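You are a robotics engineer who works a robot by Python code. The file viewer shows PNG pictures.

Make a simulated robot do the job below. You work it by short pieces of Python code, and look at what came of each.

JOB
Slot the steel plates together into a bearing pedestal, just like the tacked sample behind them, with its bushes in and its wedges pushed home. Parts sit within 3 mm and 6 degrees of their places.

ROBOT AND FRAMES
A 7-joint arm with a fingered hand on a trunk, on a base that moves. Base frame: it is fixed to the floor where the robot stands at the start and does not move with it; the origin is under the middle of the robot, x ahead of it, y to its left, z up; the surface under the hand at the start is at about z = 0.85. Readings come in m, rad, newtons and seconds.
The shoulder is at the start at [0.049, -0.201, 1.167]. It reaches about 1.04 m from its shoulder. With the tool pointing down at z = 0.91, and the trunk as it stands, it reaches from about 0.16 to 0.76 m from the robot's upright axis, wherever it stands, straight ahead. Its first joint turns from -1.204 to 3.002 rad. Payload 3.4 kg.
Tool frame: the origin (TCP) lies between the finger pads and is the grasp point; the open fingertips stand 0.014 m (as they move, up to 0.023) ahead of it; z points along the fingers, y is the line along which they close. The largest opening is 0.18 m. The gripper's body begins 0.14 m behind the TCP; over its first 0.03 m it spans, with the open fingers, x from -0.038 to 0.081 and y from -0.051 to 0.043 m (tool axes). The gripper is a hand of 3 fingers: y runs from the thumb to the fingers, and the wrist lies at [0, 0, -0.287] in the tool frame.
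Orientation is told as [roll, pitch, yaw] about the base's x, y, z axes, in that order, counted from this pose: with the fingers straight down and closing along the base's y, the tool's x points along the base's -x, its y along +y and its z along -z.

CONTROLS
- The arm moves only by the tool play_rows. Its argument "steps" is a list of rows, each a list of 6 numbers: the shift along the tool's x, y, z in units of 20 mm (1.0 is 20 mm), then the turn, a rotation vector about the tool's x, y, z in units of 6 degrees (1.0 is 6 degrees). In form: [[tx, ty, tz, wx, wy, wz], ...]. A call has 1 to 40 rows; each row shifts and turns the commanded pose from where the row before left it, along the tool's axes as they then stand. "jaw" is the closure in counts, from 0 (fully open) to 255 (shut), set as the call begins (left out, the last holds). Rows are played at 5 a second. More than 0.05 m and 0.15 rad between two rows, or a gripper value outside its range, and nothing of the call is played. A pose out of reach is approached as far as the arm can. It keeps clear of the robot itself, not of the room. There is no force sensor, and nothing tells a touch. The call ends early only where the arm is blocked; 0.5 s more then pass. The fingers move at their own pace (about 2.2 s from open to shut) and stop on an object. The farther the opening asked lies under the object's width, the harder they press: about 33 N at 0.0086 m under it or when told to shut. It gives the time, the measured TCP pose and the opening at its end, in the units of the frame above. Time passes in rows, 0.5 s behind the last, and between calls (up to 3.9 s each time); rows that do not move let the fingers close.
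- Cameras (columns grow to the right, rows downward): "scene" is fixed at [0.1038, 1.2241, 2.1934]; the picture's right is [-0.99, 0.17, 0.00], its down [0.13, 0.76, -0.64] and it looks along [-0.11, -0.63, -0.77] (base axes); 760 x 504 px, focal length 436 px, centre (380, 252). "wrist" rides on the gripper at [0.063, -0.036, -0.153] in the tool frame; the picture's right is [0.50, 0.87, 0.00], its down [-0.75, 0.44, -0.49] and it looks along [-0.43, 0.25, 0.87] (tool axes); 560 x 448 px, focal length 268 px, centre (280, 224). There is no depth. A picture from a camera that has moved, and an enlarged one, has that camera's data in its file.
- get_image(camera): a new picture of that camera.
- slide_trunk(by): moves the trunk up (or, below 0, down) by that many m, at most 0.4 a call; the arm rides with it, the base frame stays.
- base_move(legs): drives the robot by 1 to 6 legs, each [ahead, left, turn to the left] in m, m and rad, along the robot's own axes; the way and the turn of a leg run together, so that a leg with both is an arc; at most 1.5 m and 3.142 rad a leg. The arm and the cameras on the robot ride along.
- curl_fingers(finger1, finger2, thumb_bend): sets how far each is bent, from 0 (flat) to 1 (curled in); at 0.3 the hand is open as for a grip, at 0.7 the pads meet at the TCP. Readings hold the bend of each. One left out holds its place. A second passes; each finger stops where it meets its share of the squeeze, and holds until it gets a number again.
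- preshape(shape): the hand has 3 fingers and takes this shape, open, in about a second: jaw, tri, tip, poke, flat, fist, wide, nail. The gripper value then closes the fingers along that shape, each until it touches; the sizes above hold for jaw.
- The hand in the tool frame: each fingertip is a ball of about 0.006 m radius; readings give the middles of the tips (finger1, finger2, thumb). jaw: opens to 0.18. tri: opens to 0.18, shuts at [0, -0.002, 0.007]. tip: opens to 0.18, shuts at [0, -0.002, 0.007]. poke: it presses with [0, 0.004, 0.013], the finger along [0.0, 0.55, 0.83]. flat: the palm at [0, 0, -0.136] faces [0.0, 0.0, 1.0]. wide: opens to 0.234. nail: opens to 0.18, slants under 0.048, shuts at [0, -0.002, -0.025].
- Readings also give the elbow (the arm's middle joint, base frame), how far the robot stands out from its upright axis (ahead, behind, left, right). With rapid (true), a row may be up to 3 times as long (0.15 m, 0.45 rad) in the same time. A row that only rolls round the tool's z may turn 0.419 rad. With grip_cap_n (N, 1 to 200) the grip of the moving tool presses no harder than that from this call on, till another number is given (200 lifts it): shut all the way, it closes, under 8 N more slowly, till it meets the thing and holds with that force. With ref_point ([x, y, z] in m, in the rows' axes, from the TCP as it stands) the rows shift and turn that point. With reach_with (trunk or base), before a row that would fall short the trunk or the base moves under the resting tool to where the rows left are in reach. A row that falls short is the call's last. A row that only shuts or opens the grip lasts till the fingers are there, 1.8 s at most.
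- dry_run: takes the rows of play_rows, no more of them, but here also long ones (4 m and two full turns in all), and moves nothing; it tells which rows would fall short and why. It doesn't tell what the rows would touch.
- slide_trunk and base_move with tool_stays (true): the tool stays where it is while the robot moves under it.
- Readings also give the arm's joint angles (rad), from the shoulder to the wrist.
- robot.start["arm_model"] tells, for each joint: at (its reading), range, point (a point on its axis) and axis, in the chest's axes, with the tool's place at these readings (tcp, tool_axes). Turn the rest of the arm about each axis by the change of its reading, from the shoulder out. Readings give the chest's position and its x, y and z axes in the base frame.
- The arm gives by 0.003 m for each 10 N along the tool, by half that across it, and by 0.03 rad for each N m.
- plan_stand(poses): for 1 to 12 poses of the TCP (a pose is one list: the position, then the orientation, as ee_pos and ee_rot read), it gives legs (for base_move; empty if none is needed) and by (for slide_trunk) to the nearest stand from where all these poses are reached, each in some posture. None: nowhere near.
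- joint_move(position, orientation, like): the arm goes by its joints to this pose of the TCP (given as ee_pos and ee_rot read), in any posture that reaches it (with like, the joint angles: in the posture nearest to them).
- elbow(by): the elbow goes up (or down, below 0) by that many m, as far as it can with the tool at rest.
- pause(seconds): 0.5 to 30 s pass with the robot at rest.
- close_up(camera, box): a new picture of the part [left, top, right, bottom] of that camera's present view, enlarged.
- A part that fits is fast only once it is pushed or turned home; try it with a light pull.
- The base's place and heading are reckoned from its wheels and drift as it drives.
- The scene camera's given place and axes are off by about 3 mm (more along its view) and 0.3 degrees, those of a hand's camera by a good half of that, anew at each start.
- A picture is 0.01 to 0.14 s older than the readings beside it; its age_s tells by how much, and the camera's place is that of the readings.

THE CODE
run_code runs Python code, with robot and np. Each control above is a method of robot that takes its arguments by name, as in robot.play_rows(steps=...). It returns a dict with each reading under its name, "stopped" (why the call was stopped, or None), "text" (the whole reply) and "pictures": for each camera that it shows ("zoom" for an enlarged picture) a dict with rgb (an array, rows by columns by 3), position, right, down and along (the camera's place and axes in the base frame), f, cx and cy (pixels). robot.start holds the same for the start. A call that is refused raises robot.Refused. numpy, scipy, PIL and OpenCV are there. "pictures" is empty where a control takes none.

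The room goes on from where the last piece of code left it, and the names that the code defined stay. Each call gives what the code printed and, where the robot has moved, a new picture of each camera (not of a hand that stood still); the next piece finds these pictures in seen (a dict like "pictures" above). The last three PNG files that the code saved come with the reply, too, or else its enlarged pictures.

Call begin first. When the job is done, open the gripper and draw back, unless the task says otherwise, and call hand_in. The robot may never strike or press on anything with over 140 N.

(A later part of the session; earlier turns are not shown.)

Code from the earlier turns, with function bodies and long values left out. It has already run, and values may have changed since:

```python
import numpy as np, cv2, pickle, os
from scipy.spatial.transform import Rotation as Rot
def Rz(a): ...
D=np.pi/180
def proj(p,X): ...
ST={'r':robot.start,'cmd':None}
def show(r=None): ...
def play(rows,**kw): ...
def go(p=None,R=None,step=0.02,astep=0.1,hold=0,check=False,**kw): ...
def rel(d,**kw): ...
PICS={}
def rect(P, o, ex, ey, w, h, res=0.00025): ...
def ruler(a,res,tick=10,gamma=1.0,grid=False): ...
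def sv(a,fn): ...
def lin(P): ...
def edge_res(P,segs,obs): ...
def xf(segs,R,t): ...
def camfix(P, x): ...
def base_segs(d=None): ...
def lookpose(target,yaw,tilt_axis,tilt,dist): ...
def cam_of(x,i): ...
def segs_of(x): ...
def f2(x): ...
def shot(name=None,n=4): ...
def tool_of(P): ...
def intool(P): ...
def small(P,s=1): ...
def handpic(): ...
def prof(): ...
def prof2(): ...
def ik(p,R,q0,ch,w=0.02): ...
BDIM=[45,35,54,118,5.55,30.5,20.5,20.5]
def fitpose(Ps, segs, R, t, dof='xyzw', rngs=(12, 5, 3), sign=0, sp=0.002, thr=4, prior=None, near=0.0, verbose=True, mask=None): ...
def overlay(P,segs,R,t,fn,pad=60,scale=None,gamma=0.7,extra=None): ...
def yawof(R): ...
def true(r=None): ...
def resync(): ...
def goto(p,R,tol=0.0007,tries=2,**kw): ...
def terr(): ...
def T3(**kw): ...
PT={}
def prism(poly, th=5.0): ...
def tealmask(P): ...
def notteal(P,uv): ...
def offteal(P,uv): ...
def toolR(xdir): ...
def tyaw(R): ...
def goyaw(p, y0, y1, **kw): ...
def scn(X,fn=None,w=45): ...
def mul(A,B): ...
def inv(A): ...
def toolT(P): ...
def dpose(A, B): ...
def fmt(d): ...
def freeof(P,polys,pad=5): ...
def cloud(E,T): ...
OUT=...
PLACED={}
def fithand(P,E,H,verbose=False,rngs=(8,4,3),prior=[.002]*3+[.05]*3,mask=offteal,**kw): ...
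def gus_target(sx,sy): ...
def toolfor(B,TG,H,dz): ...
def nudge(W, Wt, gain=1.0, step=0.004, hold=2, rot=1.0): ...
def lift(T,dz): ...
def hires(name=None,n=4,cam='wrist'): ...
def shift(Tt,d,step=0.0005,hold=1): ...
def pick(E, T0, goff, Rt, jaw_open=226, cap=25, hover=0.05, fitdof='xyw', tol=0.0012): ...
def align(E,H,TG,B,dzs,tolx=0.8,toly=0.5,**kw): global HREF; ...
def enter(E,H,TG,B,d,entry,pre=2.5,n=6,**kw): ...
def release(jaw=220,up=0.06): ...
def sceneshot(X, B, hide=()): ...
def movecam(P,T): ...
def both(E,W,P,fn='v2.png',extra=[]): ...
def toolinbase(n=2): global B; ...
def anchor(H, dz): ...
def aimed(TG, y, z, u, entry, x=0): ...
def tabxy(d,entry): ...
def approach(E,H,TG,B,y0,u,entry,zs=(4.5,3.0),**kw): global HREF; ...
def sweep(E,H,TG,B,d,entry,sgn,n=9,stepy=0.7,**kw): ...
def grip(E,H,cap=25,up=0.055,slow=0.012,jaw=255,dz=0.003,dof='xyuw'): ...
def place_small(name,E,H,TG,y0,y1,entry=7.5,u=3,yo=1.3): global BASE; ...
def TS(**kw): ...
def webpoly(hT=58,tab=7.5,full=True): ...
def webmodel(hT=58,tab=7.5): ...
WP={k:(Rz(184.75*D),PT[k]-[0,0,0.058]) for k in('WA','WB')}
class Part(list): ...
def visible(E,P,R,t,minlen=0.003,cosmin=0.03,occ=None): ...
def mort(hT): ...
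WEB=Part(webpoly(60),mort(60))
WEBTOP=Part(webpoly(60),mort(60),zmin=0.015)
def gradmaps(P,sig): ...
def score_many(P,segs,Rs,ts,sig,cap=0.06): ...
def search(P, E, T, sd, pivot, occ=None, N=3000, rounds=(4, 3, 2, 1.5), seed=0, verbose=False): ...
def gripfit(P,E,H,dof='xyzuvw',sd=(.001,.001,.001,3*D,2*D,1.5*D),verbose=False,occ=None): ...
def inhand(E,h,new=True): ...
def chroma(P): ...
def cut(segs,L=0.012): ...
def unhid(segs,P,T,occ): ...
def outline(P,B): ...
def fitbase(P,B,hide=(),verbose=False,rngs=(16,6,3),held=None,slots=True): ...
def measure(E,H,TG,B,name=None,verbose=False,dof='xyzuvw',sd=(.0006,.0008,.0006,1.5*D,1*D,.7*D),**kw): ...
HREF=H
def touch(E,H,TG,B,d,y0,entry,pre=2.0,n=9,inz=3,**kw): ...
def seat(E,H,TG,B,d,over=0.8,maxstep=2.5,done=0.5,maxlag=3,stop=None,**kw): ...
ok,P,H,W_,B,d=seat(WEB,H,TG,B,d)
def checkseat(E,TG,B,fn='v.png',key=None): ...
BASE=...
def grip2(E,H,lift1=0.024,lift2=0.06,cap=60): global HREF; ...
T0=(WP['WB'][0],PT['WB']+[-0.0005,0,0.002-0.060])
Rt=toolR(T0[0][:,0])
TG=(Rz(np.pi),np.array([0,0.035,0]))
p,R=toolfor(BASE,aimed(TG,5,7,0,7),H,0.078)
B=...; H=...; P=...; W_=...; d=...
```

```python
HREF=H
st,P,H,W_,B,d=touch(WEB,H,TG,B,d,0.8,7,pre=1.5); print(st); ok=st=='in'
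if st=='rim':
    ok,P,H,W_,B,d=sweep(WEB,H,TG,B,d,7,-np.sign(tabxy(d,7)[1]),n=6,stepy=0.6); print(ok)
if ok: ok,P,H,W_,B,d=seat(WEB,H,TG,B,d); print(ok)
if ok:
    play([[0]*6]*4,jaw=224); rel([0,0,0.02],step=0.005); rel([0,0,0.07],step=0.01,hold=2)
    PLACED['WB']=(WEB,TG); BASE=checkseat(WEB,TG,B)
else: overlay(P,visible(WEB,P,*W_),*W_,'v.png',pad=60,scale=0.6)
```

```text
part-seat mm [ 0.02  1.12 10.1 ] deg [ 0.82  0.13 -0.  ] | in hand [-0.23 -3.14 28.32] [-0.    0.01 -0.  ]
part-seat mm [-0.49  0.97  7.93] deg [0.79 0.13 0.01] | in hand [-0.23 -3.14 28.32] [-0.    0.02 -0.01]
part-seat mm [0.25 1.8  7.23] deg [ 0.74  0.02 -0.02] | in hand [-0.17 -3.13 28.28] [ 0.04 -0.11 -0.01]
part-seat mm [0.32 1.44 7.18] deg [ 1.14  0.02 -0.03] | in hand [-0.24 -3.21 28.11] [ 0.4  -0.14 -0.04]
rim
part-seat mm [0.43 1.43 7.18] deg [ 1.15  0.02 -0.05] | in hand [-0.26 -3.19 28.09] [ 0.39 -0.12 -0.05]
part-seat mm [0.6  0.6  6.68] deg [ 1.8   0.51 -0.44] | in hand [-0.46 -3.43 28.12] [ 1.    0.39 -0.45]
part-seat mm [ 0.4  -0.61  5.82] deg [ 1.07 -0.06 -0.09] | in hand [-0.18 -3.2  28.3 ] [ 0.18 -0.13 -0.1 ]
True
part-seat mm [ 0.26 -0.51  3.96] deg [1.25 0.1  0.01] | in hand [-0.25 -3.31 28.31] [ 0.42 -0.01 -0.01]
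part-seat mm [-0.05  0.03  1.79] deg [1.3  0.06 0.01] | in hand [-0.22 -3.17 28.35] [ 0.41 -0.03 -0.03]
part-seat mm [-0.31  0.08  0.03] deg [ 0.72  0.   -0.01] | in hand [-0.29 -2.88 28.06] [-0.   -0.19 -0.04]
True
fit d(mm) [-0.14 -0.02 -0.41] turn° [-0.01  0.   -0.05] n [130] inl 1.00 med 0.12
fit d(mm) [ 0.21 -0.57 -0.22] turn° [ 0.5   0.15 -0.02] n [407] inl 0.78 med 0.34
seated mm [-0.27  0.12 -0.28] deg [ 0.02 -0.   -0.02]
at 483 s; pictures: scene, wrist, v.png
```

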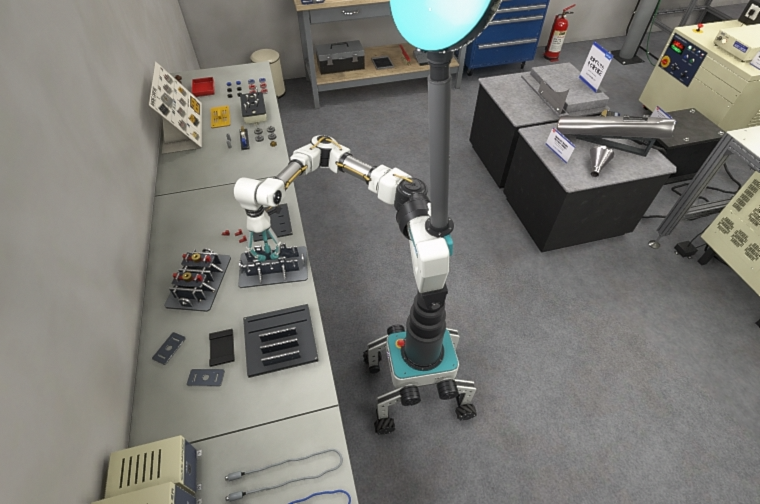

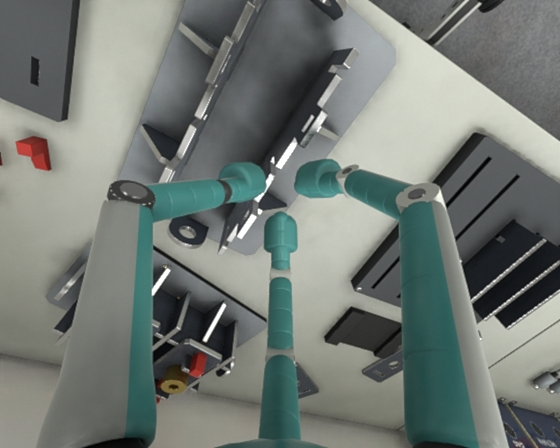

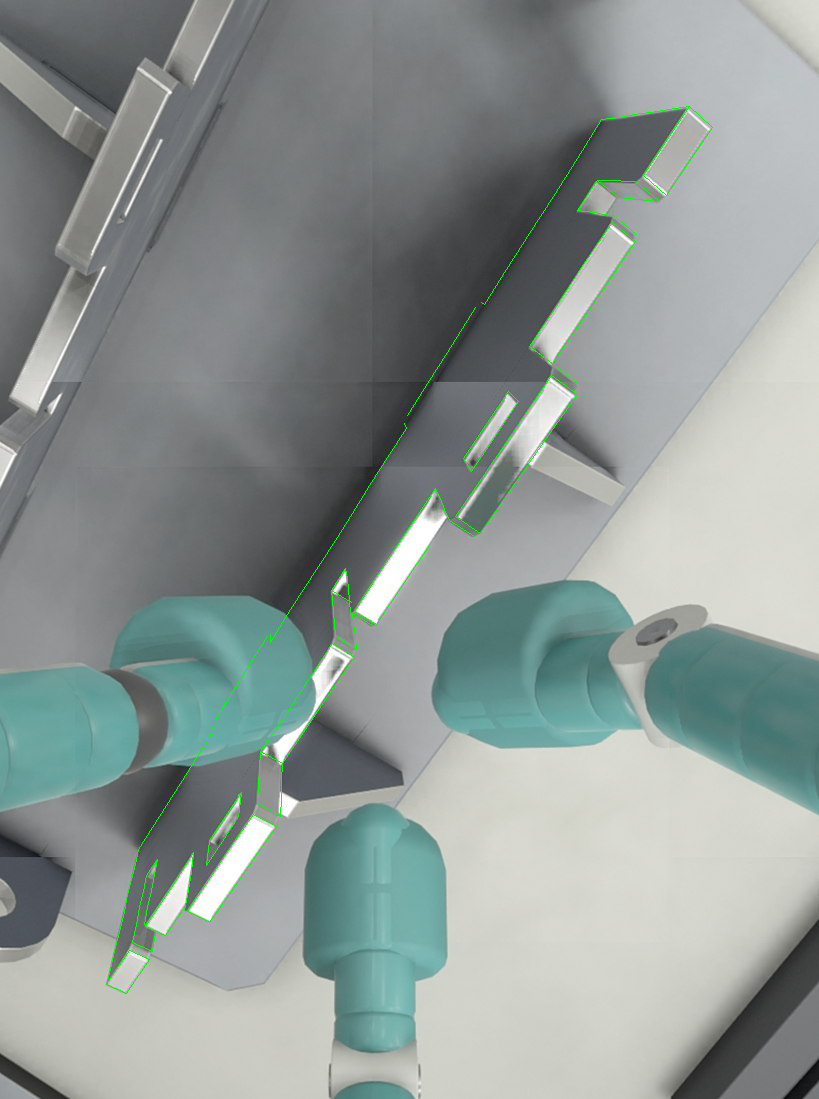

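```python
def crosspoly(hC=59,nd=30):
    p=[(-60,0)]
    for c in(-35,35): p+=[(c-3.85,0),(c-2.85,2),(c-2.85,nd),(c+2.85,nd),(c+2.85,2),(c+3.85,0)]
    return p+[(60,0),(60,hC),(-60,hC)]
CR=Part(crosspoly()); CRTOP=Part(crosspoly(),zmin=0.018)
rel([0,0,0.02])
CP={k:(Rz(184.75*D),PT[k]+[0.0005,0.0005,0.002-0.059]) for k in('C1','C2','C3')}
T0=CP['C1']; Rt=toolR(T0[0][:,0])
go(T0[1]+[0,0,0.14],Rt,check=True)
COFF=[0,-0.0025,0.0575]
H=pick(CRTOP,T0,COFF,Rt,hover=0.04,fitdof='xyzw')
H=grip2(CRTOP,H,lift2=0.05)
P=PICS['p3']; W_=mul(toolT(P),H)
z=scn(W_[1]+[0,0,0.03],None,45); lin(z)
zz=movecam(z,mul(BASE,ST['SB'])); Ws=search(zz,CRTOP,W_,[.003,.0001,.004,0,0,0],[0,0,0],verbose=True,rounds=(3,2,1.5,1))
sv(ruler(rect(zz,Ws[1]+Ws[0]@[0,-0.0025,0.03],Ws[0][:,0],-Ws[0][:,2],0.14,0.08,0.00012),0.00012,5,gamma=0.6,grid=True),'v2.png')
```

```text
fit d(mm) [-0.31 -1.28  1.15] turn° [ 0.  0. -0.] n [153] inl 0.73 med 0.56
in tool, off by [-2.4  0.8  0.6]
in tool, off by [-0.4  0.3  1.2]
tips [[0.0033, 0.0063, 0.0062], [-0.0038, 0.0056, 0.0068], [-0.0005, -0.0055, 0.0062]] 0.0035
search 0.905 [-0.1 -2.   0.7] [ 2.2 -0.1 -0. ]
fit d(mm) [-0.03 -0.44 -0.66] turn° [ 0.66  0.25 -0.07] n [128] inl 0.72 med 0.19
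t 495.6 in hand [-0.46 -2.62 57.31] [ 2.88  0.16 -0.09] [[0.0033, 0.0063, 0.0062], [-0.0038, 0.0056, 0.0068], [-0.0005, -0.0055, 0.0062]]
search 0.932 [-0.   0.2  0.1] [-0.8 -0.3 -0.3]
fit d(mm) [-0.3  -0.35  0.05] turn° [ 0.67  0.36 -0.1 ] n [127] inl 0.72 med 0.18
t 497.2 in hand [-0.53 -2.46 57.28] [ 2.75  0.24 -0.47] [[0.0033, 0.0063, 0.0062], [-0.0038, 0.0056, 0.0068], [-0.0005, -0.0055, 0.0062]]
search 0.925 [-0.1  0.2 -0.1] [-0.7 -0.3  0.1]
fit d(mm) [-0.26 -0.32 -0.2 ] turn° [ 0.66  0.36 -0.08] n [126] inl 0.75 med 0.25
t 499.1 in hand [-0.56 -2.44 57.14] [ 2.74  0.27 -0.49] [[0.0033, 0.0063, 0.0062], [-0.0038, 0.0056, 0.0068], [-0.0005, -0.0055, 0.0062]]
search 0.664 [ 1.4 -0.  -1.6] [0. 0. 0.]
at 499 s; pictures: scene, wrist, v.png, v2.png
```

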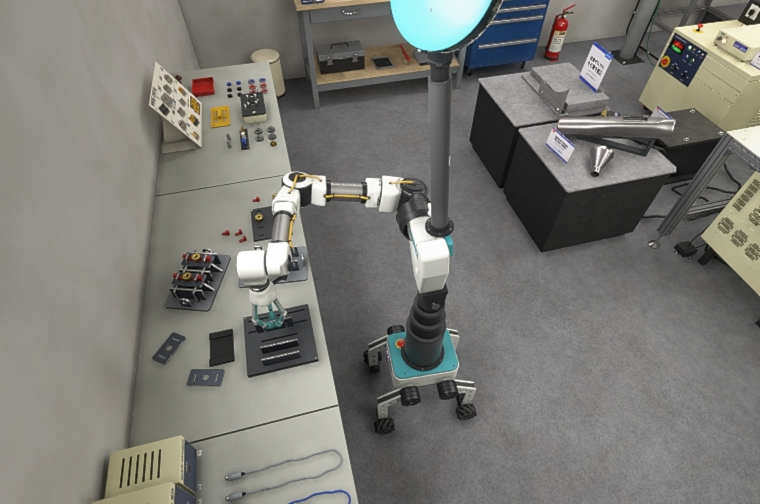

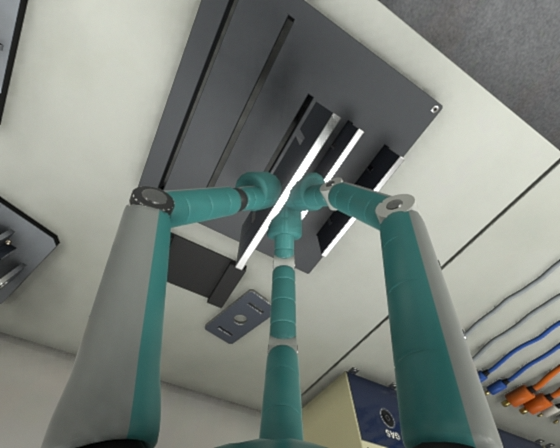

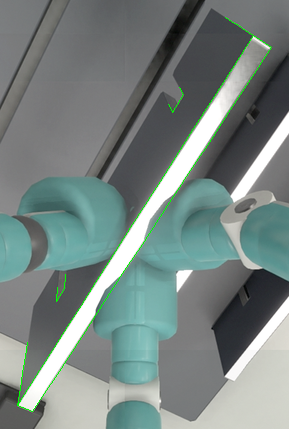

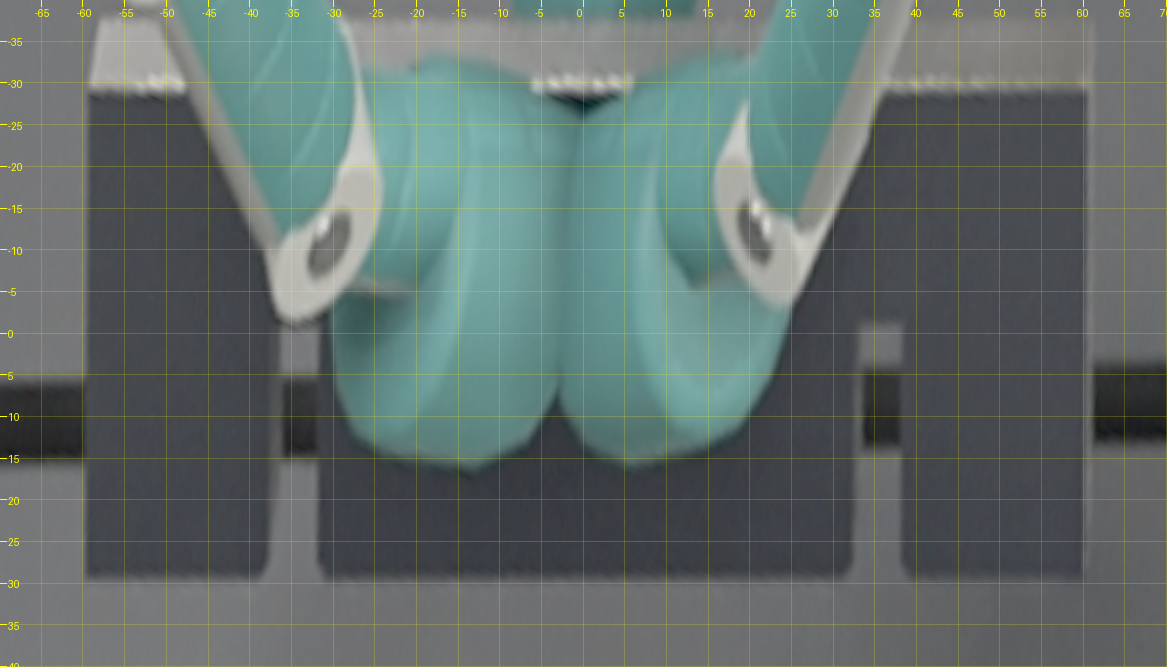

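```python
CR=Part(crosspoly(59,30.3))
def cross_target(x,sg): return (Rz((sg*90-0.4)*D),np.array([x,0,0]))
def to_cross(H,TG,y0,y1):
    global HREF
    rel([0,0,0.04],step=0.01)
    p,R=toolfor(BASE,TG,H,0.11); goyaw(p,y0,y1,step=0.015)
    resync(); p,R=toolfor(BASE,TG,H,0.095); go(p,R,step=0.008,astep=0.03,hold=3); show()
    P,H,W,B,d=measure(CR,H,TG,BASE,'i1',True); HREF=H
    for z in (75,66,63.5):
        A=mul(B,lift(TG,z/1000)); e=dpose(W,A); nudge(W,A,step=0.005,rot=1.0 if np.abs(e[1]).max()>0.2 else 0)
        P,H,W,B,d=measure(CR,H,TG,B,'i2')
    HREF=H
    overlay(P,visible(CR,P,*W),*W,'v.png',pad=150,scale=0.8,extra=[proj(P,np.array(s)) for k in('WA','WB') for s in xf(visible(WEB,P,*mul(B,PLACED[k][1]),occ=[(CR,W)]),*mul(B,PLACED[k][1]))])
    return P,H,W,B,d
TG=cross_target(0,1)
P,H,W_,B,d=to_cross(H,TG,4.75,-91.7)
```

```text
t 506.5 pos [0.3248 0.1233 1.0119] rpy° [  2.46   0.8  -91.62] w 0.0035 q [ 1.88  0.89 -1.5   1.94  1.75 -1.72  1.08]  
search 0.837 [ 0.  -0.   0.1] [ 0.3  0.3 -0.4]
fit d(mm) [0.06 0.13 0.12] turn° [-0.18 -0.19  0.15] n [204] inl 0.87 med 0.16
fit d(mm) [-0.27  0.05 -0.96] turn° [ 0.03 -0.1  -0.  ] n [158] inl 0.99 med 0.10
part-seat mm [ 1.77  1.48 97.27] deg [ 0.2  -0.02 -0.23] | in hand [-0.78 -2.52 57.17] [ 0.07  0.14 -0.26]
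part-seat mm [-0.57 -0.99 73.05] deg [ 0.23  0.05 -0.3 ] | in hand [-0.78 -2.53 57.18] [ 0.02  0.01 -0.02]
part-seat mm [-1.6  -0.06 66.93] deg [-0.14  0.06  0.2 ] | in hand [-0.8  -2.55 57.13] [ 0.03  0.03 -0.03]
part-seat mm [-0.09 -0.46 63.44] deg [-0.16  0.07  0.2 ] | in hand [-0.78 -2.55 57.14] [ 0.04  0.01 -0.04]
at 510 s; pictures: scene, wrist, v.png
```

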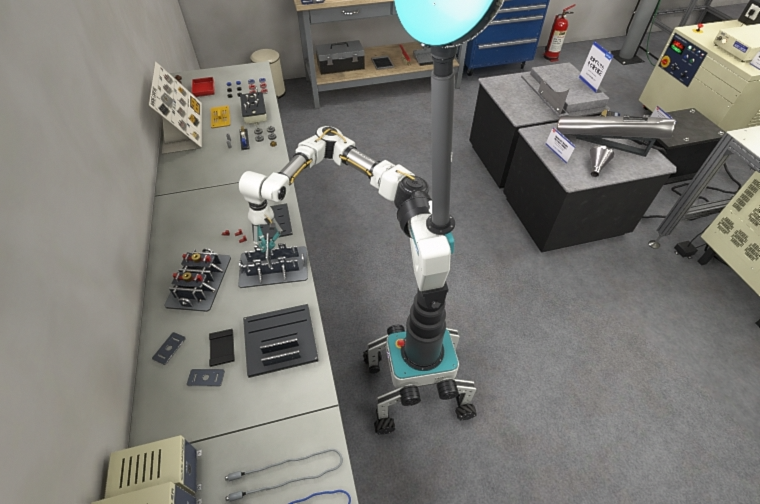

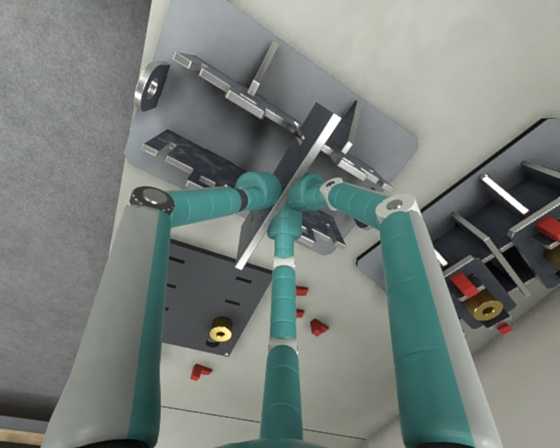

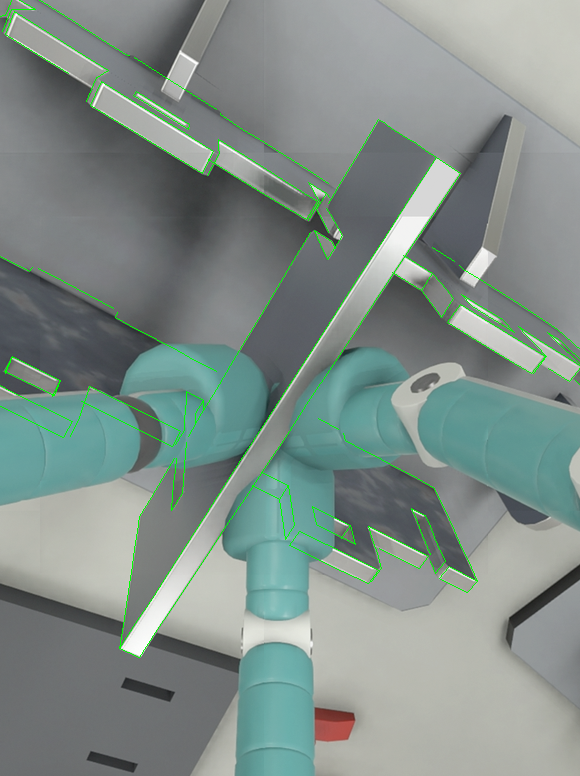

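```python
def slide(E,H,TG,B,d,crit=(60,30),over=0.8,done=0.6,maxlag=3,big=5.0,fine=2.0,stop=None,**kw):
    lag=0
    for i in range(40):
        Tt=mul(B,TG); z0=d[0][2]; s=big
        for c in crit:
            if z0>c-2.5: s=min(s,max(fine,z0-c-2))
        if lag>1.2: s=min(s,1.5)
        if z0<s+1.5: s=max(z0,0)+over if z0<3 else z0-1.5
        dr=dpose(mul(ST['TT'],HREF),Tt)[0]
        shift(Tt,[-0.6*dr[0],-0.6*dr[1],-s],step=0.0012,hold=2)
        P,H,W,B,d=measure(E,H,TG,B,'i4',**kw)
        lag=max(0,lag+s-(z0-d[0][2])) if z0-d[0][2]<0.7*s else max(0,min(lag+s-(z0-d[0][2]),1.0))
        if d[0][2]<(done if stop is None else stop): return True,P,H,W,B,d
        if lag>maxlag: print('stuck'); break
    return False,P,H,W,B,d
ok,P,H,W_,B,d=slide(CR,H,TG,B,d); print(ok)
overlay(P,visible(CR,P,*W_),*W_,'v.png',pad=100,scale=0.8); scn(B[1]+[0,0,0.04],'v2.png',45);
```

```text
part-seat mm [ 0.43  0.38 60.79] deg [-0.17  0.06  0.2 ] | in hand [-0.8  -2.55 57.15] [0.   0.02 0.  ]
part-seat mm [-0.58  0.1  59.42] deg [-0.15  0.02  0.19] | in hand [-0.8  -2.55 57.14] [-0.    0.02 -0.  ]
part-seat mm [ 0.74  0.09 57.83] deg [-0.16  0.08  0.2 ] | in hand [-0.81 -2.56 57.16] [ 0.01  0.02 -0.  ]
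part-seat mm [ 0.01  0.36 55.54] deg [-0.19 -0.01  0.26] | in hand [-0.79 -2.5  57.16] [-0.05  0.    0.07]
part-seat mm [ 0.5  -0.42 50.24] deg [-0.04  0.09  0.05] | in hand [-0.84 -2.62 57.16] [ 0.09  0.06 -0.14]
part-seat mm [ 0.14  0.12 44.37] deg [-0.09  0.16  0.14] | in hand [-0.86 -2.55 57.24] [ 0.05  0.08 -0.05]
part-seat mm [-0.28 -0.1  40.16] deg [-0.11  0.17  0.11] | in hand [-0.84 -2.56 57.25] [ 0.06  0.06 -0.08]
part-seat mm [ 0.04  0.26 35.23] deg [-0.11  0.12  0.11] | in hand [-0.85 -2.55 57.25] [ 0.06  0.06 -0.08]
part-seat mm [-0.49  0.67 32.33] deg [-0.08  0.11  0.14] | in hand [-0.86 -2.57 57.24] [ 0.09  0.09 -0.07]
part-seat mm [-0.44  0.25 29.05] deg [0.   0.22 0.12] | in hand [-0.83 -2.56 57.29] [ 0.09  0.05 -0.06]
part-seat mm [ 0.21 -0.4  28.02] deg [0.02 0.45 0.08] | in hand [-1.14 -2.59 57.26] [ 0.13  0.38 -0.1 ]
part-seat mm [-0.3  -0.22 25.63] deg [ 0.26  0.17 -0.01] | in hand [-0.88 -2.83 57.26] [ 0.37  0.1  -0.21]
part-seat mm [-0.28  0.25 20.39] deg [ 0.11  0.31 -0.03] | in hand [-1.04 -2.68 57.3 ] [ 0.27  0.27 -0.24]
part-seat mm [-0.09 -0.17 15.87] deg [0.21 0.63 0.  ] | in hand [-1.31 -2.78 57.24] [ 0.35  0.6  -0.2 ]
part-seat mm [-0.47  0.32 10.23] deg [ 0.3   0.52 -0.01] | in hand [-1.17 -2.84 57.38] [ 0.48  0.42 -0.2 ]
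part-seat mm [-0.22  0.32  5.49] deg [0.19 0.56 0.02] | in hand [-1.23 -2.67 57.34] [ 0.33  0.48 -0.18]
part-seat mm [-0.52 -0.04  1.23] deg [0.29 1.44 0.02] | in hand [-2.07 -2.83 57.3 ] [ 0.42  1.37 -0.16]
part-seat mm [ 0.04  0.21 -0.36] deg [ 0.15  0.01 -0.08] | in hand [-0.87 -2.61 57.23] [ 0.33  0.   -0.28]
True
at 532 s; pictures: scene, wrist, v.png, v2.png
```

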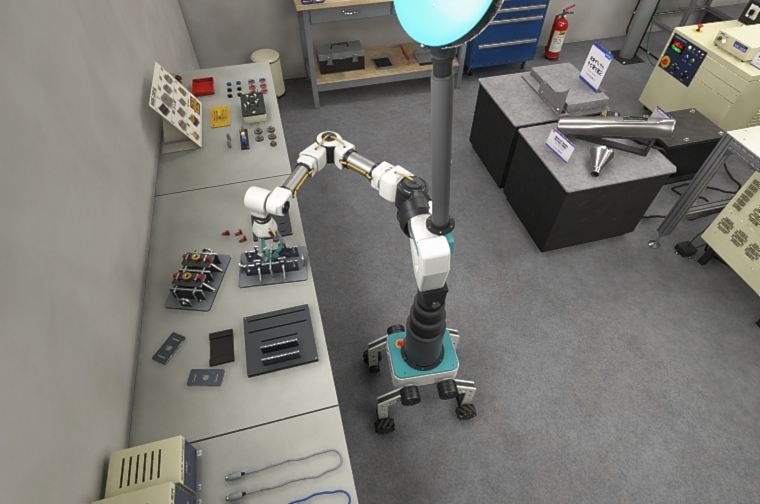

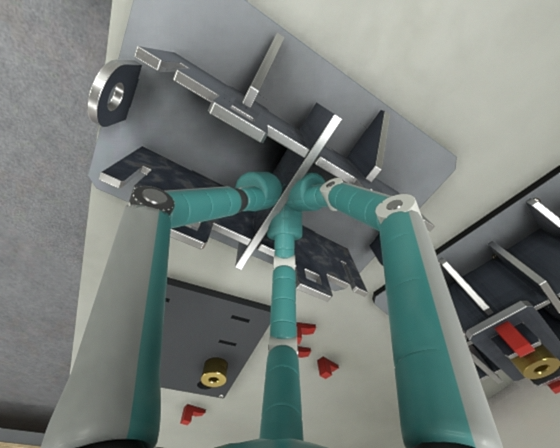

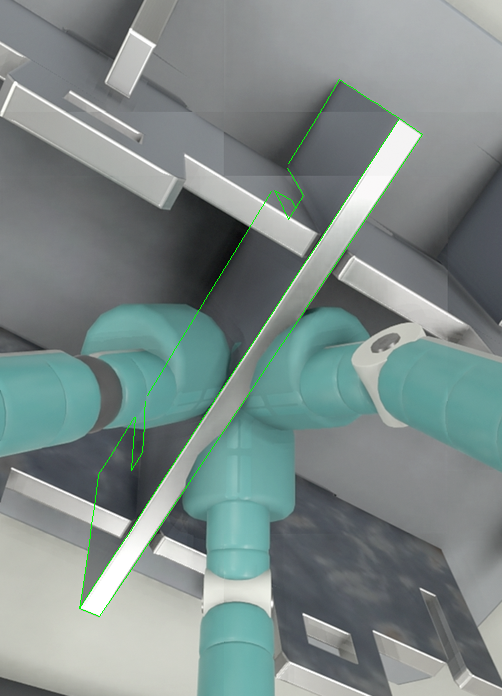

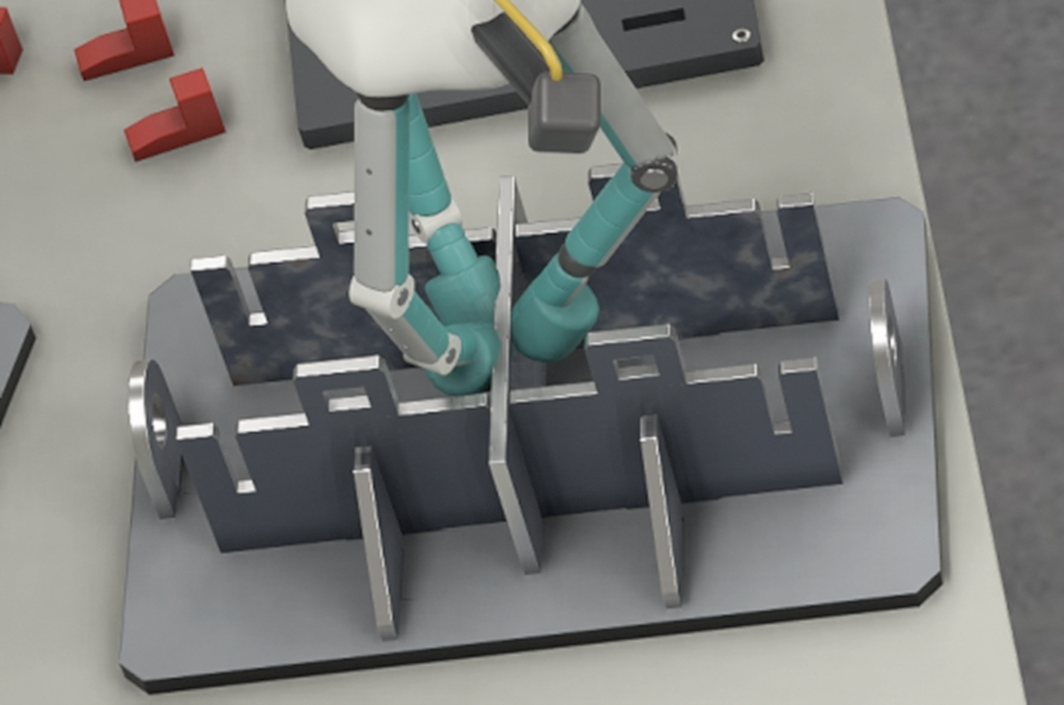

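```python
def let_cross(name,TG,B):
    global BASE
    r=play([[0]*6]*4,jaw=231); print(r['fingertips']); rel([0,0,0.015],step=0.005); rel([0,0,0.055],step=0.01,hold=2)
    PLACED[name]=(CR,TG); BASE=checkseat(CR,TG,B,'v3.png')
let_cross('C1',TG,B)
T0=CP['C2']; Rt=toolR(T0[0][:,0])
goyaw(T0[1]+[0,0,0.14],-91.7,4.75)
H=pick(CRTOP,T0,COFF,Rt,hover=0.04,fitdof='xyzw')
H=grip2(CRTOP,H,lift2=0.05)
TG=cross_target(0.085,1)
P,H,W_,B,d=to_cross(H,TG,4.75,-91.7)
```

```text
[[0.0154, 0.008, 0.0078], [-0.0153, 0.0079, 0.0079], [0.0005, -0.0151, 0.0069]]
fit d(mm) [-0.06  0.01 -0.4 ] turn° [-0.01 -0.    0.01] n [147] inl 1.00 med 0.10
fit d(mm) [-0.14  0.08 -0.78] turn° [ 0.48 -0.06 -0.04] n [156] inl 0.95 med 0.16
seated mm [ 0.01  0.24 -0.58] deg [-0.1   0.09  0.08]
fit d(mm) [  0.31   0.93 -19.43] turn° [0.   0.   0.04] n [132] inl 0.90 med 0.30
Traceback (most recent call last):
  File "code71", line 9, in <module>
    H=pick(CRTOP,T0,COFF,Rt,hover=0.04,fitdof='xyzw')
RuntimeError: far
at 542 s; pictures: scene, wrist, v3.png
```

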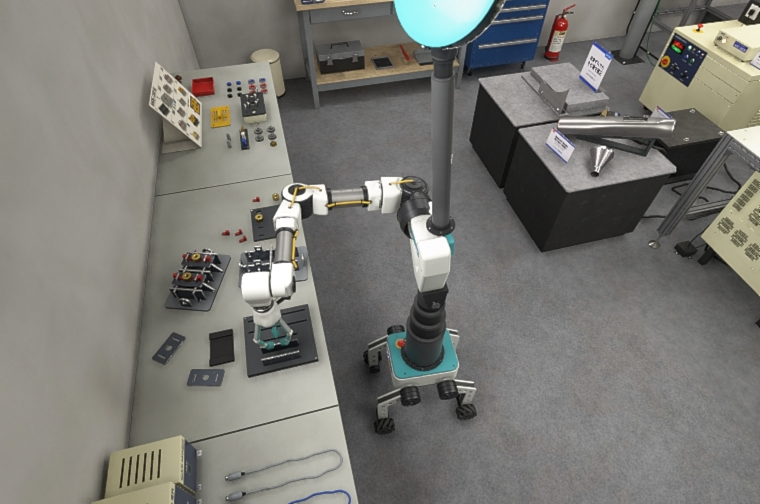

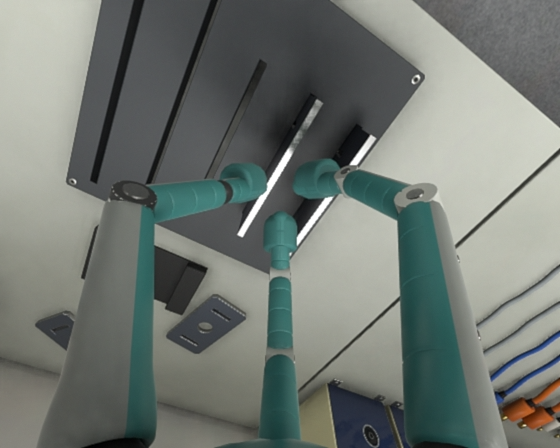

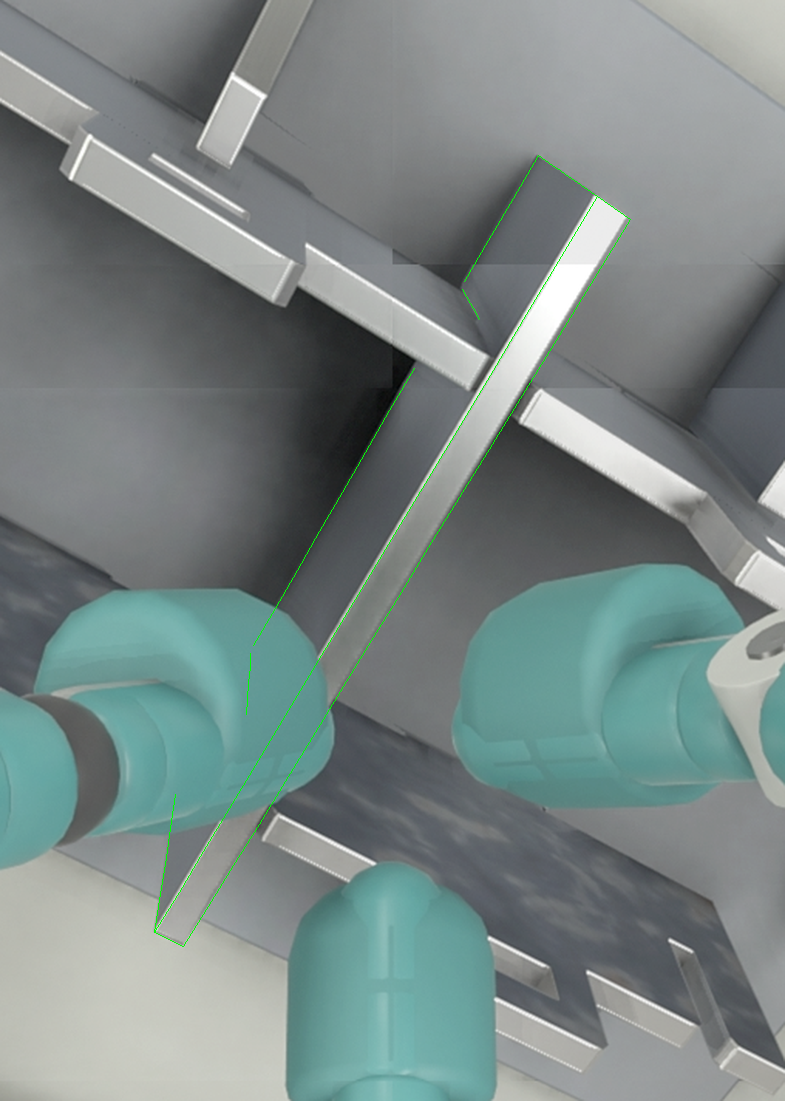

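```python
def pick(E,T0,goff,Rt,jaw_open=226,hover=0.05,tol=0.0012,**kw):
    pg=T0[1]-Rt@np.array(goff); Rrel=T0[0].T@Rt
    resync(); go(pg+[0,0,hover],Rt,hold=2,jaw=jaw_open,check=True)
    P=shot('p1'); T=search(P,E,T0,[.002,.002,.001,0,0,.2*D],[0,0,0],verbose=True)
    T=fitpose(P,visible(E,P,*T),*T,'xyw',rngs=(5,3),mask=offteal,prior=[.005]*3+[.01]*3)
    if np.linalg.norm(T[1]-T0[1])>0.006: raise RuntimeError('far')
    ST['cmd']=tool_of(P); Rt=T[0]@Rrel; pg=T[1]-Rt@np.array(goff)
    go(pg+[0,0,min(0.03,hover)],Rt,step=0.01); go(pg,Rt,step=0.008,hold=2)
    for i in range(3):
        P=shot('p2'); T=search(P,E,T,[.0015,.0015,.001,0,0,0],[0,0,0])
        T=fitpose(P,visible(E,P,*T),*T,'xyz',rngs=(4,3),mask=offteal,verbose=False,prior=[.001]*6)
        H=mul(inv(toolT(P)),T); e=H[1]-np.array(goff); print('in tool, off by',np.round(e*1000,1))
        if abs(e[1])<tol*0.7 and abs(e[0])<tol and abs(e[2])<1.2*tol: break
        if np.linalg.norm(e)>0.006: raise RuntimeError('far')
        if i<2: rel(toolT(P)[0]@e*0.8,step=0.002,hold=2)
    return H
H=pick(CRTOP,T0,COFF,Rt,hover=0.04)
H=grip2(CRTOP,H,lift2=0.05)
TG=cross_target(0.085,1)
P,H,W_,B,d=to_cross(H,TG,4.75,-91.7)
```

```text
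search 0.926 [ 1.4  2.4 -0.5] [0.  0.  0.1]
fit d(mm) [-0.08 -0.07  0.  ] turn° [ 0.    0.   -0.22] n [147] inl 0.71 med 0.71
in tool, off by [ 1.  -0.1  1.1]
tips [[0.0024, 0.0046, 0.0062], [-0.0039, 0.0045, 0.0067], [0.0, -0.0062, 0.0067]] 0.004
search 0.945 [-0.5 -1.2  1.1] [ 1.3  0.6 -0.1]
fit d(mm) [ 0.91 -0.28 -1.46] turn° [ 0.27 -1.07  0.34] n [154] inl 0.68 med 0.34
t 547.9 in hand [ 0.79 -2.96 56.06] [ 1.61 -0.46  0.25] [[0.0024, 0.0046, 0.0062], [-0.0039, 0.0045, 0.0067], [0.0, -0.0062, 0.0067]]
search 0.95 [-0.1 -0.  -0. ] [ 2.2  0.2 -0.8]
fit d(mm) [ 0.25 -0.31 -0.13] turn° [ 0.66 -0.11  0.06] n [151] inl 0.73 med 0.20
t 550.1 in hand [ 0.77 -5.19 55.87] [ 4.46 -0.4  -0.51] [[0.0017, 0.0042, 0.0047], [-0.0039, 0.0045, 0.0067], [-0.0002, -0.0067, 0.0052]]
search 0.972 [-0.1  0.3 -0. ] [-0.8 -0.3  0.1]
fit d(mm) [-0.24 -0.36 -0.08] turn° [ 0.76  0.35 -0.11] n [156] inl 0.75 med 0.26
t 552.0 in hand [ 0.74 -5.08 55.81] [ 4.37 -0.36 -0.56] [[0.0017, 0.0042, 0.0047], [-0.0039, 0.0045, 0.0067], [-0.0002, -0.0067, 0.0052]]
t 561.3 pos [0.4154 0.1187 1.0095] rpy° [  4.3   -0.52 -91.21] w 0.0042 q [ 1.89  0.74 -1.53  1.63  1.67 -1.7   0.91]  
search 0.847 [ 0.   0.1 -0.1] [ 0.3  0.2 -0.5]
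fit d(mm) [ 0.11  0.01 -0.33] turn° [ 0.18 -0.21  0.15] n [226] inl 0.87 med 0.11
fit d(mm) [ 0.2  -0.11 -0.59] turn° [-0.01 -0.01  0.1 ] n [92] inl 0.98 med 0.10
part-seat mm [ 0.26 -1.03 95.91] deg [ 0.6  -0.2  -0.38] | in hand [ 0.72 -5.51 55.56] [ 0.5  -0.03 -0.4 ]
part-seat mm [-1.08  0.48 76.39] deg [0.23 0.25 0.07] | in hand [ 0.74 -5.53 55.59] [ 0.04 -0.01 -0.02]
part-seat mm [ 0.3  -0.41 65.56] deg [-0.01 -0.26  0.08] | in hand [ 0.71 -5.57 55.57] [ 0.07  0.02 -0.03]
part-seat mm [-0.04  0.66 63.15] deg [-0.02  0.08  0.08] | in hand [ 0.79 -5.58 55.54] [ 0.08 -0.06 -0.04]
at 565 s; pictures: scene, wrist, v.png
```

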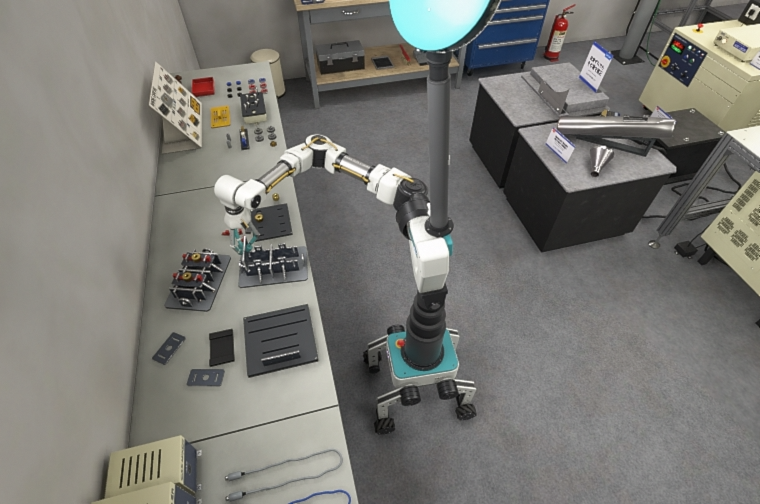

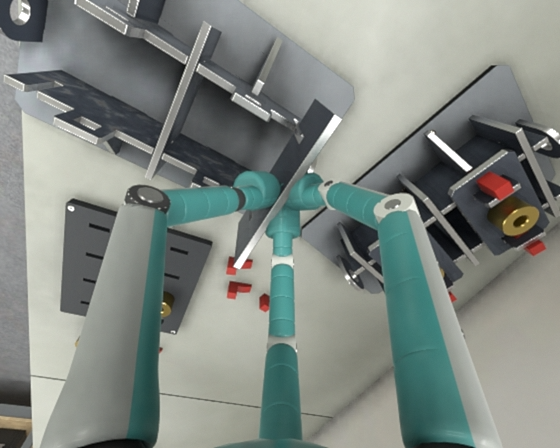

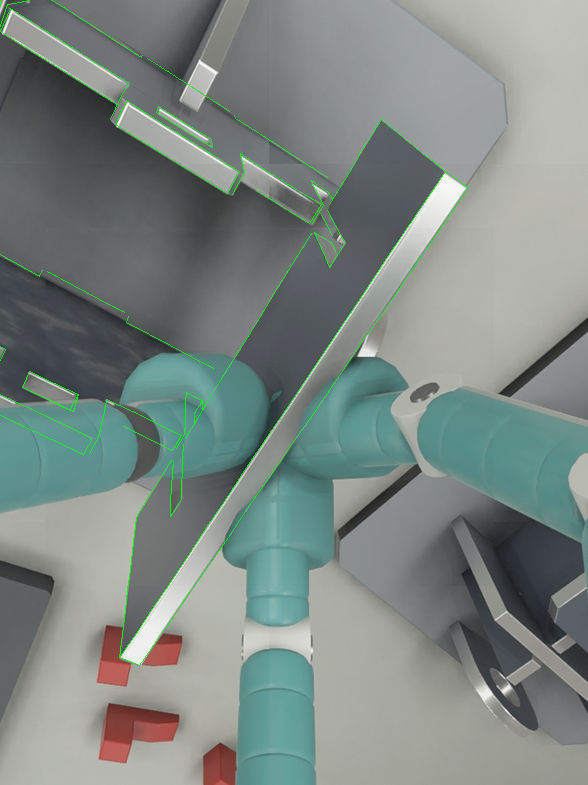

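```python
ok,P,H,W_,B,d=slide(CR,H,TG,B,d); print(ok)
if ok: let_cross('C2',TG,B)
else: overlay(P,visible(CR,P,*W_),*W_,'v.png',pad=100,scale=0.8); scn(B[1]+[0,0,0.04],'v2.png',45);
```

```text
part-seat mm [ 0.44 -0.09 62.1 ] deg [-0.06  0.08  0.05] | in hand [ 0.77 -5.58 55.5 ] [-0.01  0.02  0.01]
part-seat mm [-0.67  0.44 58.55] deg [-0.04  0.19  0.09] | in hand [ 0.74 -5.59 55.5 ] [ 0.01  0.06 -0.  ]
part-seat mm [-0.71 -0.04 56.99] deg [0.   0.16 0.07] | in hand [ 0.75 -5.59 55.49] [ 0.01  0.05 -0.  ]
part-seat mm [-0.54  0.21 51.26] deg [0.03 0.2  0.05] | in hand [ 0.74 -5.6  55.52] [ 0.03  0.06 -0.01]
part-seat mm [-0.    0.28 46.7 ] deg [0.03 0.2  0.04] | in hand [ 0.72 -5.6  55.54] [ 0.03  0.07 -0.02]
part-seat mm [ 0.45 -0.16 41.61] deg [0.03 0.13 0.04] | in hand [ 0.76 -5.62 55.57] [ 0.08  0.02 -0.05]
part-seat mm [ 1.04 -0.3  36.53] deg [ 0.14  0.14 -0.04] | in hand [ 0.75 -5.62 55.63] [ 0.11  0.03 -0.08]
part-seat mm [ 0.46  0.15 32.94] deg [-0.19  0.21 -0.01] | in hand [ 0.74 -5.38 55.64] [-0.12  0.04 -0.08]
part-seat mm [-0.17  0.83 30.37] deg [ 0.31  0.19 -0.1 ] | in hand [ 0.76 -5.69 55.63] [ 0.22  0.02 -0.14]
part-seat mm [-0.26  0.7  28.9 ] deg [ 0.18  0.55 -0.06] | in hand [ 0.39 -5.69 55.62] [ 0.2   0.41 -0.15]
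part-seat mm [-0.52  0.19 27.22] deg [ 0.22 -0.01  0.05] | in hand [ 0.91 -5.61 55.62] [ 0.18 -0.12 -0.05]
part-seat mm [ 0.02  0.36 21.6 ] deg [1.38 0.32 0.01] | in hand [ 0.72 -6.7  55.56] [ 1.33  0.11 -0.09]
part-seat mm [-0.3   0.74 16.59] deg [ 0.95  0.6  -0.18] | in hand [ 0.36 -6.27 55.58] [ 1.    0.47 -0.24]
part-seat mm [-0.54  0.99 11.28] deg [ 1.34  0.16 -0.03] | in hand [ 0.74 -6.5  55.63] [ 1.35  0.06 -0.09]
part-seat mm [-0.36  0.91  6.11] deg [1.54 1.06 0.04] | in hand [ 0.06 -6.69 55.63] [ 1.54  0.78 -0.05]
part-seat mm [-0.3   0.87  1.73] deg [ 1.08  0.7  -0.02] | in hand [ 0.21 -6.21 55.63] [ 1.1   0.57 -0.06]
part-seat mm [-0.12  0.73 -0.13] deg [1.22 0.52 0.01] | in hand [ 0.45 -6.45 55.58] [ 1.23  0.25 -0.08]
True
[[0.0137, 0.0083, 0.0086], [-0.0132, 0.0079, 0.0066], [-0.0007, -0.0155, 0.0068]]
fit d(mm) [ 0.45 -0.24 -1.02] turn° [-0.   -0.02  0.19] n [103] inl 0.99 med 0.12
fit d(mm) [-0.8  -0.17 -0.88] turn° [1.14 0.05 0.08] n [126] inl 0.93 med 0.22
seated mm [ 0.06  0.74 -1.04] deg [1.07 0.02 0.02]
at 591 s; pictures: scene, wrist, v3.png
```

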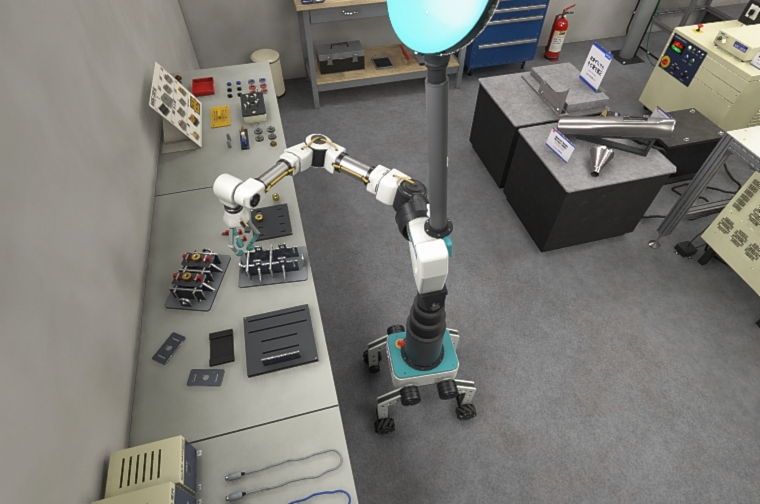

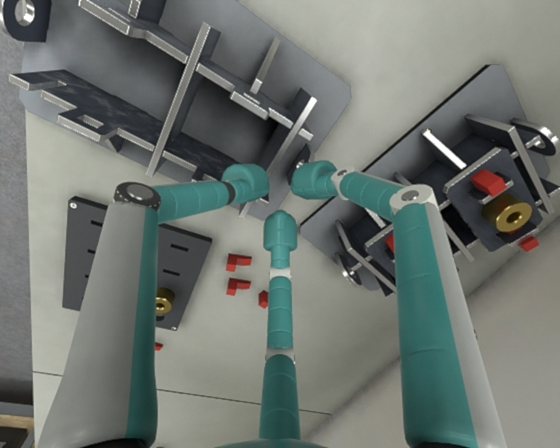

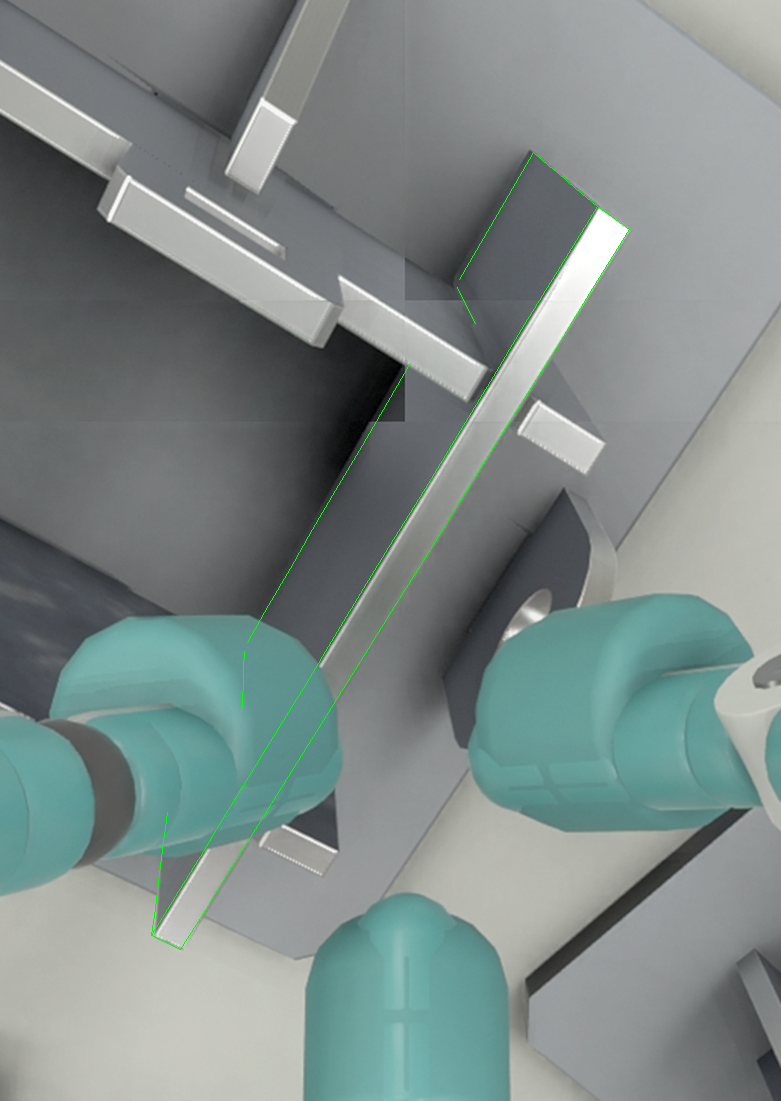

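```python
T0=CP['C3']; Rt=toolR(T0[0][:,0])
goyaw(T0[1]+[0,0,0.14],-91.2,4.75)
H=pick(CRTOP,T0,COFF,Rt,hover=0.04)
H=grip2(CRTOP,H,lift2=0.05)
TG=cross_target(-0.085,-1)
P,H,W_,B,d=to_cross(H,TG,4.75,88.3)
```

```text
search 0.919 [1.9 2.5 0.4] [0.  0.  0.1]
fit d(mm) [-0.06  0.07  0.  ] turn° [ 0.   0.  -0.1] n [160] inl 0.76 med 0.70
in tool, off by [ 0.2 -1.8 -1.2]
in tool, off by [ 0.2 -1.1 -1.4]
in tool, off by [ 0.3 -0.1  0. ]
tips [[0.0042, 0.0042, 0.0058], [-0.0024, 0.0044, 0.0068], [0.0001, -0.0073, 0.0049]] 0.0047
search 0.968 [-0.3 -0.7  1.1] [ 0.9 -0.8  0.1]
fit d(mm) [-0.9  -0.13  0.32] turn° [ 0.63  1.05 -0.29] n [159] inl 0.66 med 0.40
t 603.6 in hand [-0.2  -2.83 56.72] [ 1.51  0.26 -0.16] [[0.0042, 0.0042, 0.0058], [-0.0024, 0.0044, 0.0068], [0.0001, -0.0073, 0.0049]]
search 0.92 [0.1 0.5 0. ] [ 1.4 -0.7  0.7]
fit d(mm) [-0.43  0.37  0.14] turn° [ 0.12  0.43 -0.12] n [145] inl 0.69 med 0.28
t 605.5 in hand [ 0.07 -4.17 56.77] [ 3.03 -0.06  0.45] [[0.0042, 0.0042, 0.0058], [-0.0024, 0.0044, 0.0068], [0.0001, -0.0073, 0.0049]]
search 0.959 [-0.1  0.3  0. ] [-1.  -0.1  0. ]
fit d(mm) [-0.05 -0.55 -0.04] turn° [ 0.98  0.11 -0.02] n [154] inl 0.75 med 0.32
t 607.5 in hand [ 0.09 -4.09 56.73] [ 2.98 -0.09  0.46] [[0.0042, 0.0042, 0.0058], [-0.0024, 0.0044, 0.0068], [0.0001, -0.0073, 0.0049]]
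t 617.1 pos [0.2432 0.1235 1.0082] rpy° [ 2.41 -0.17 87.32] w 0.0047 q [ 1.78  0.98 -1.31  2.13  1.86 -1.85 -1.89]  
search 0.852 [ 0.1  0.2 -0.1] [-0.1  0.  -0. ]
fit d(mm) [ 0.1  -0.07 -0.62] turn° [ 0.21 -0.19  0.23] n [225] inl 0.93 med 0.15
fit d(mm) [-0.52 -0.1   0.77] turn° [ 0.    0.   -0.13] n [88] inl 0.99 med 0.12
part-seat mm [ 0.44  2.44 93.85] deg [ 0.56 -0.36  0.45] | in hand [ 0.23 -4.29 56.21] [ 0.07 -0.16  0.21]
part-seat mm [ 0.59 -1.07 75.77] deg [-0.49 -0.11  0.  ] | in hand [ 0.26 -4.33 56.24] [ 0.06 -0.03  0.01]
part-seat mm [ 0.12 -1.39 65.38] deg [-0.03 -0.08  0.01] | in hand [ 0.26 -4.33 56.27] [ 0.05 -0.03  0.02]
part-seat mm [-0.63  0.29 63.28] deg [-0.08 -0.19  0.04] | in hand [ 0.28 -4.33 56.32] [ 0.07 -0.05  0.02]
at 620 s; pictures: scene, wrist, v.png
```

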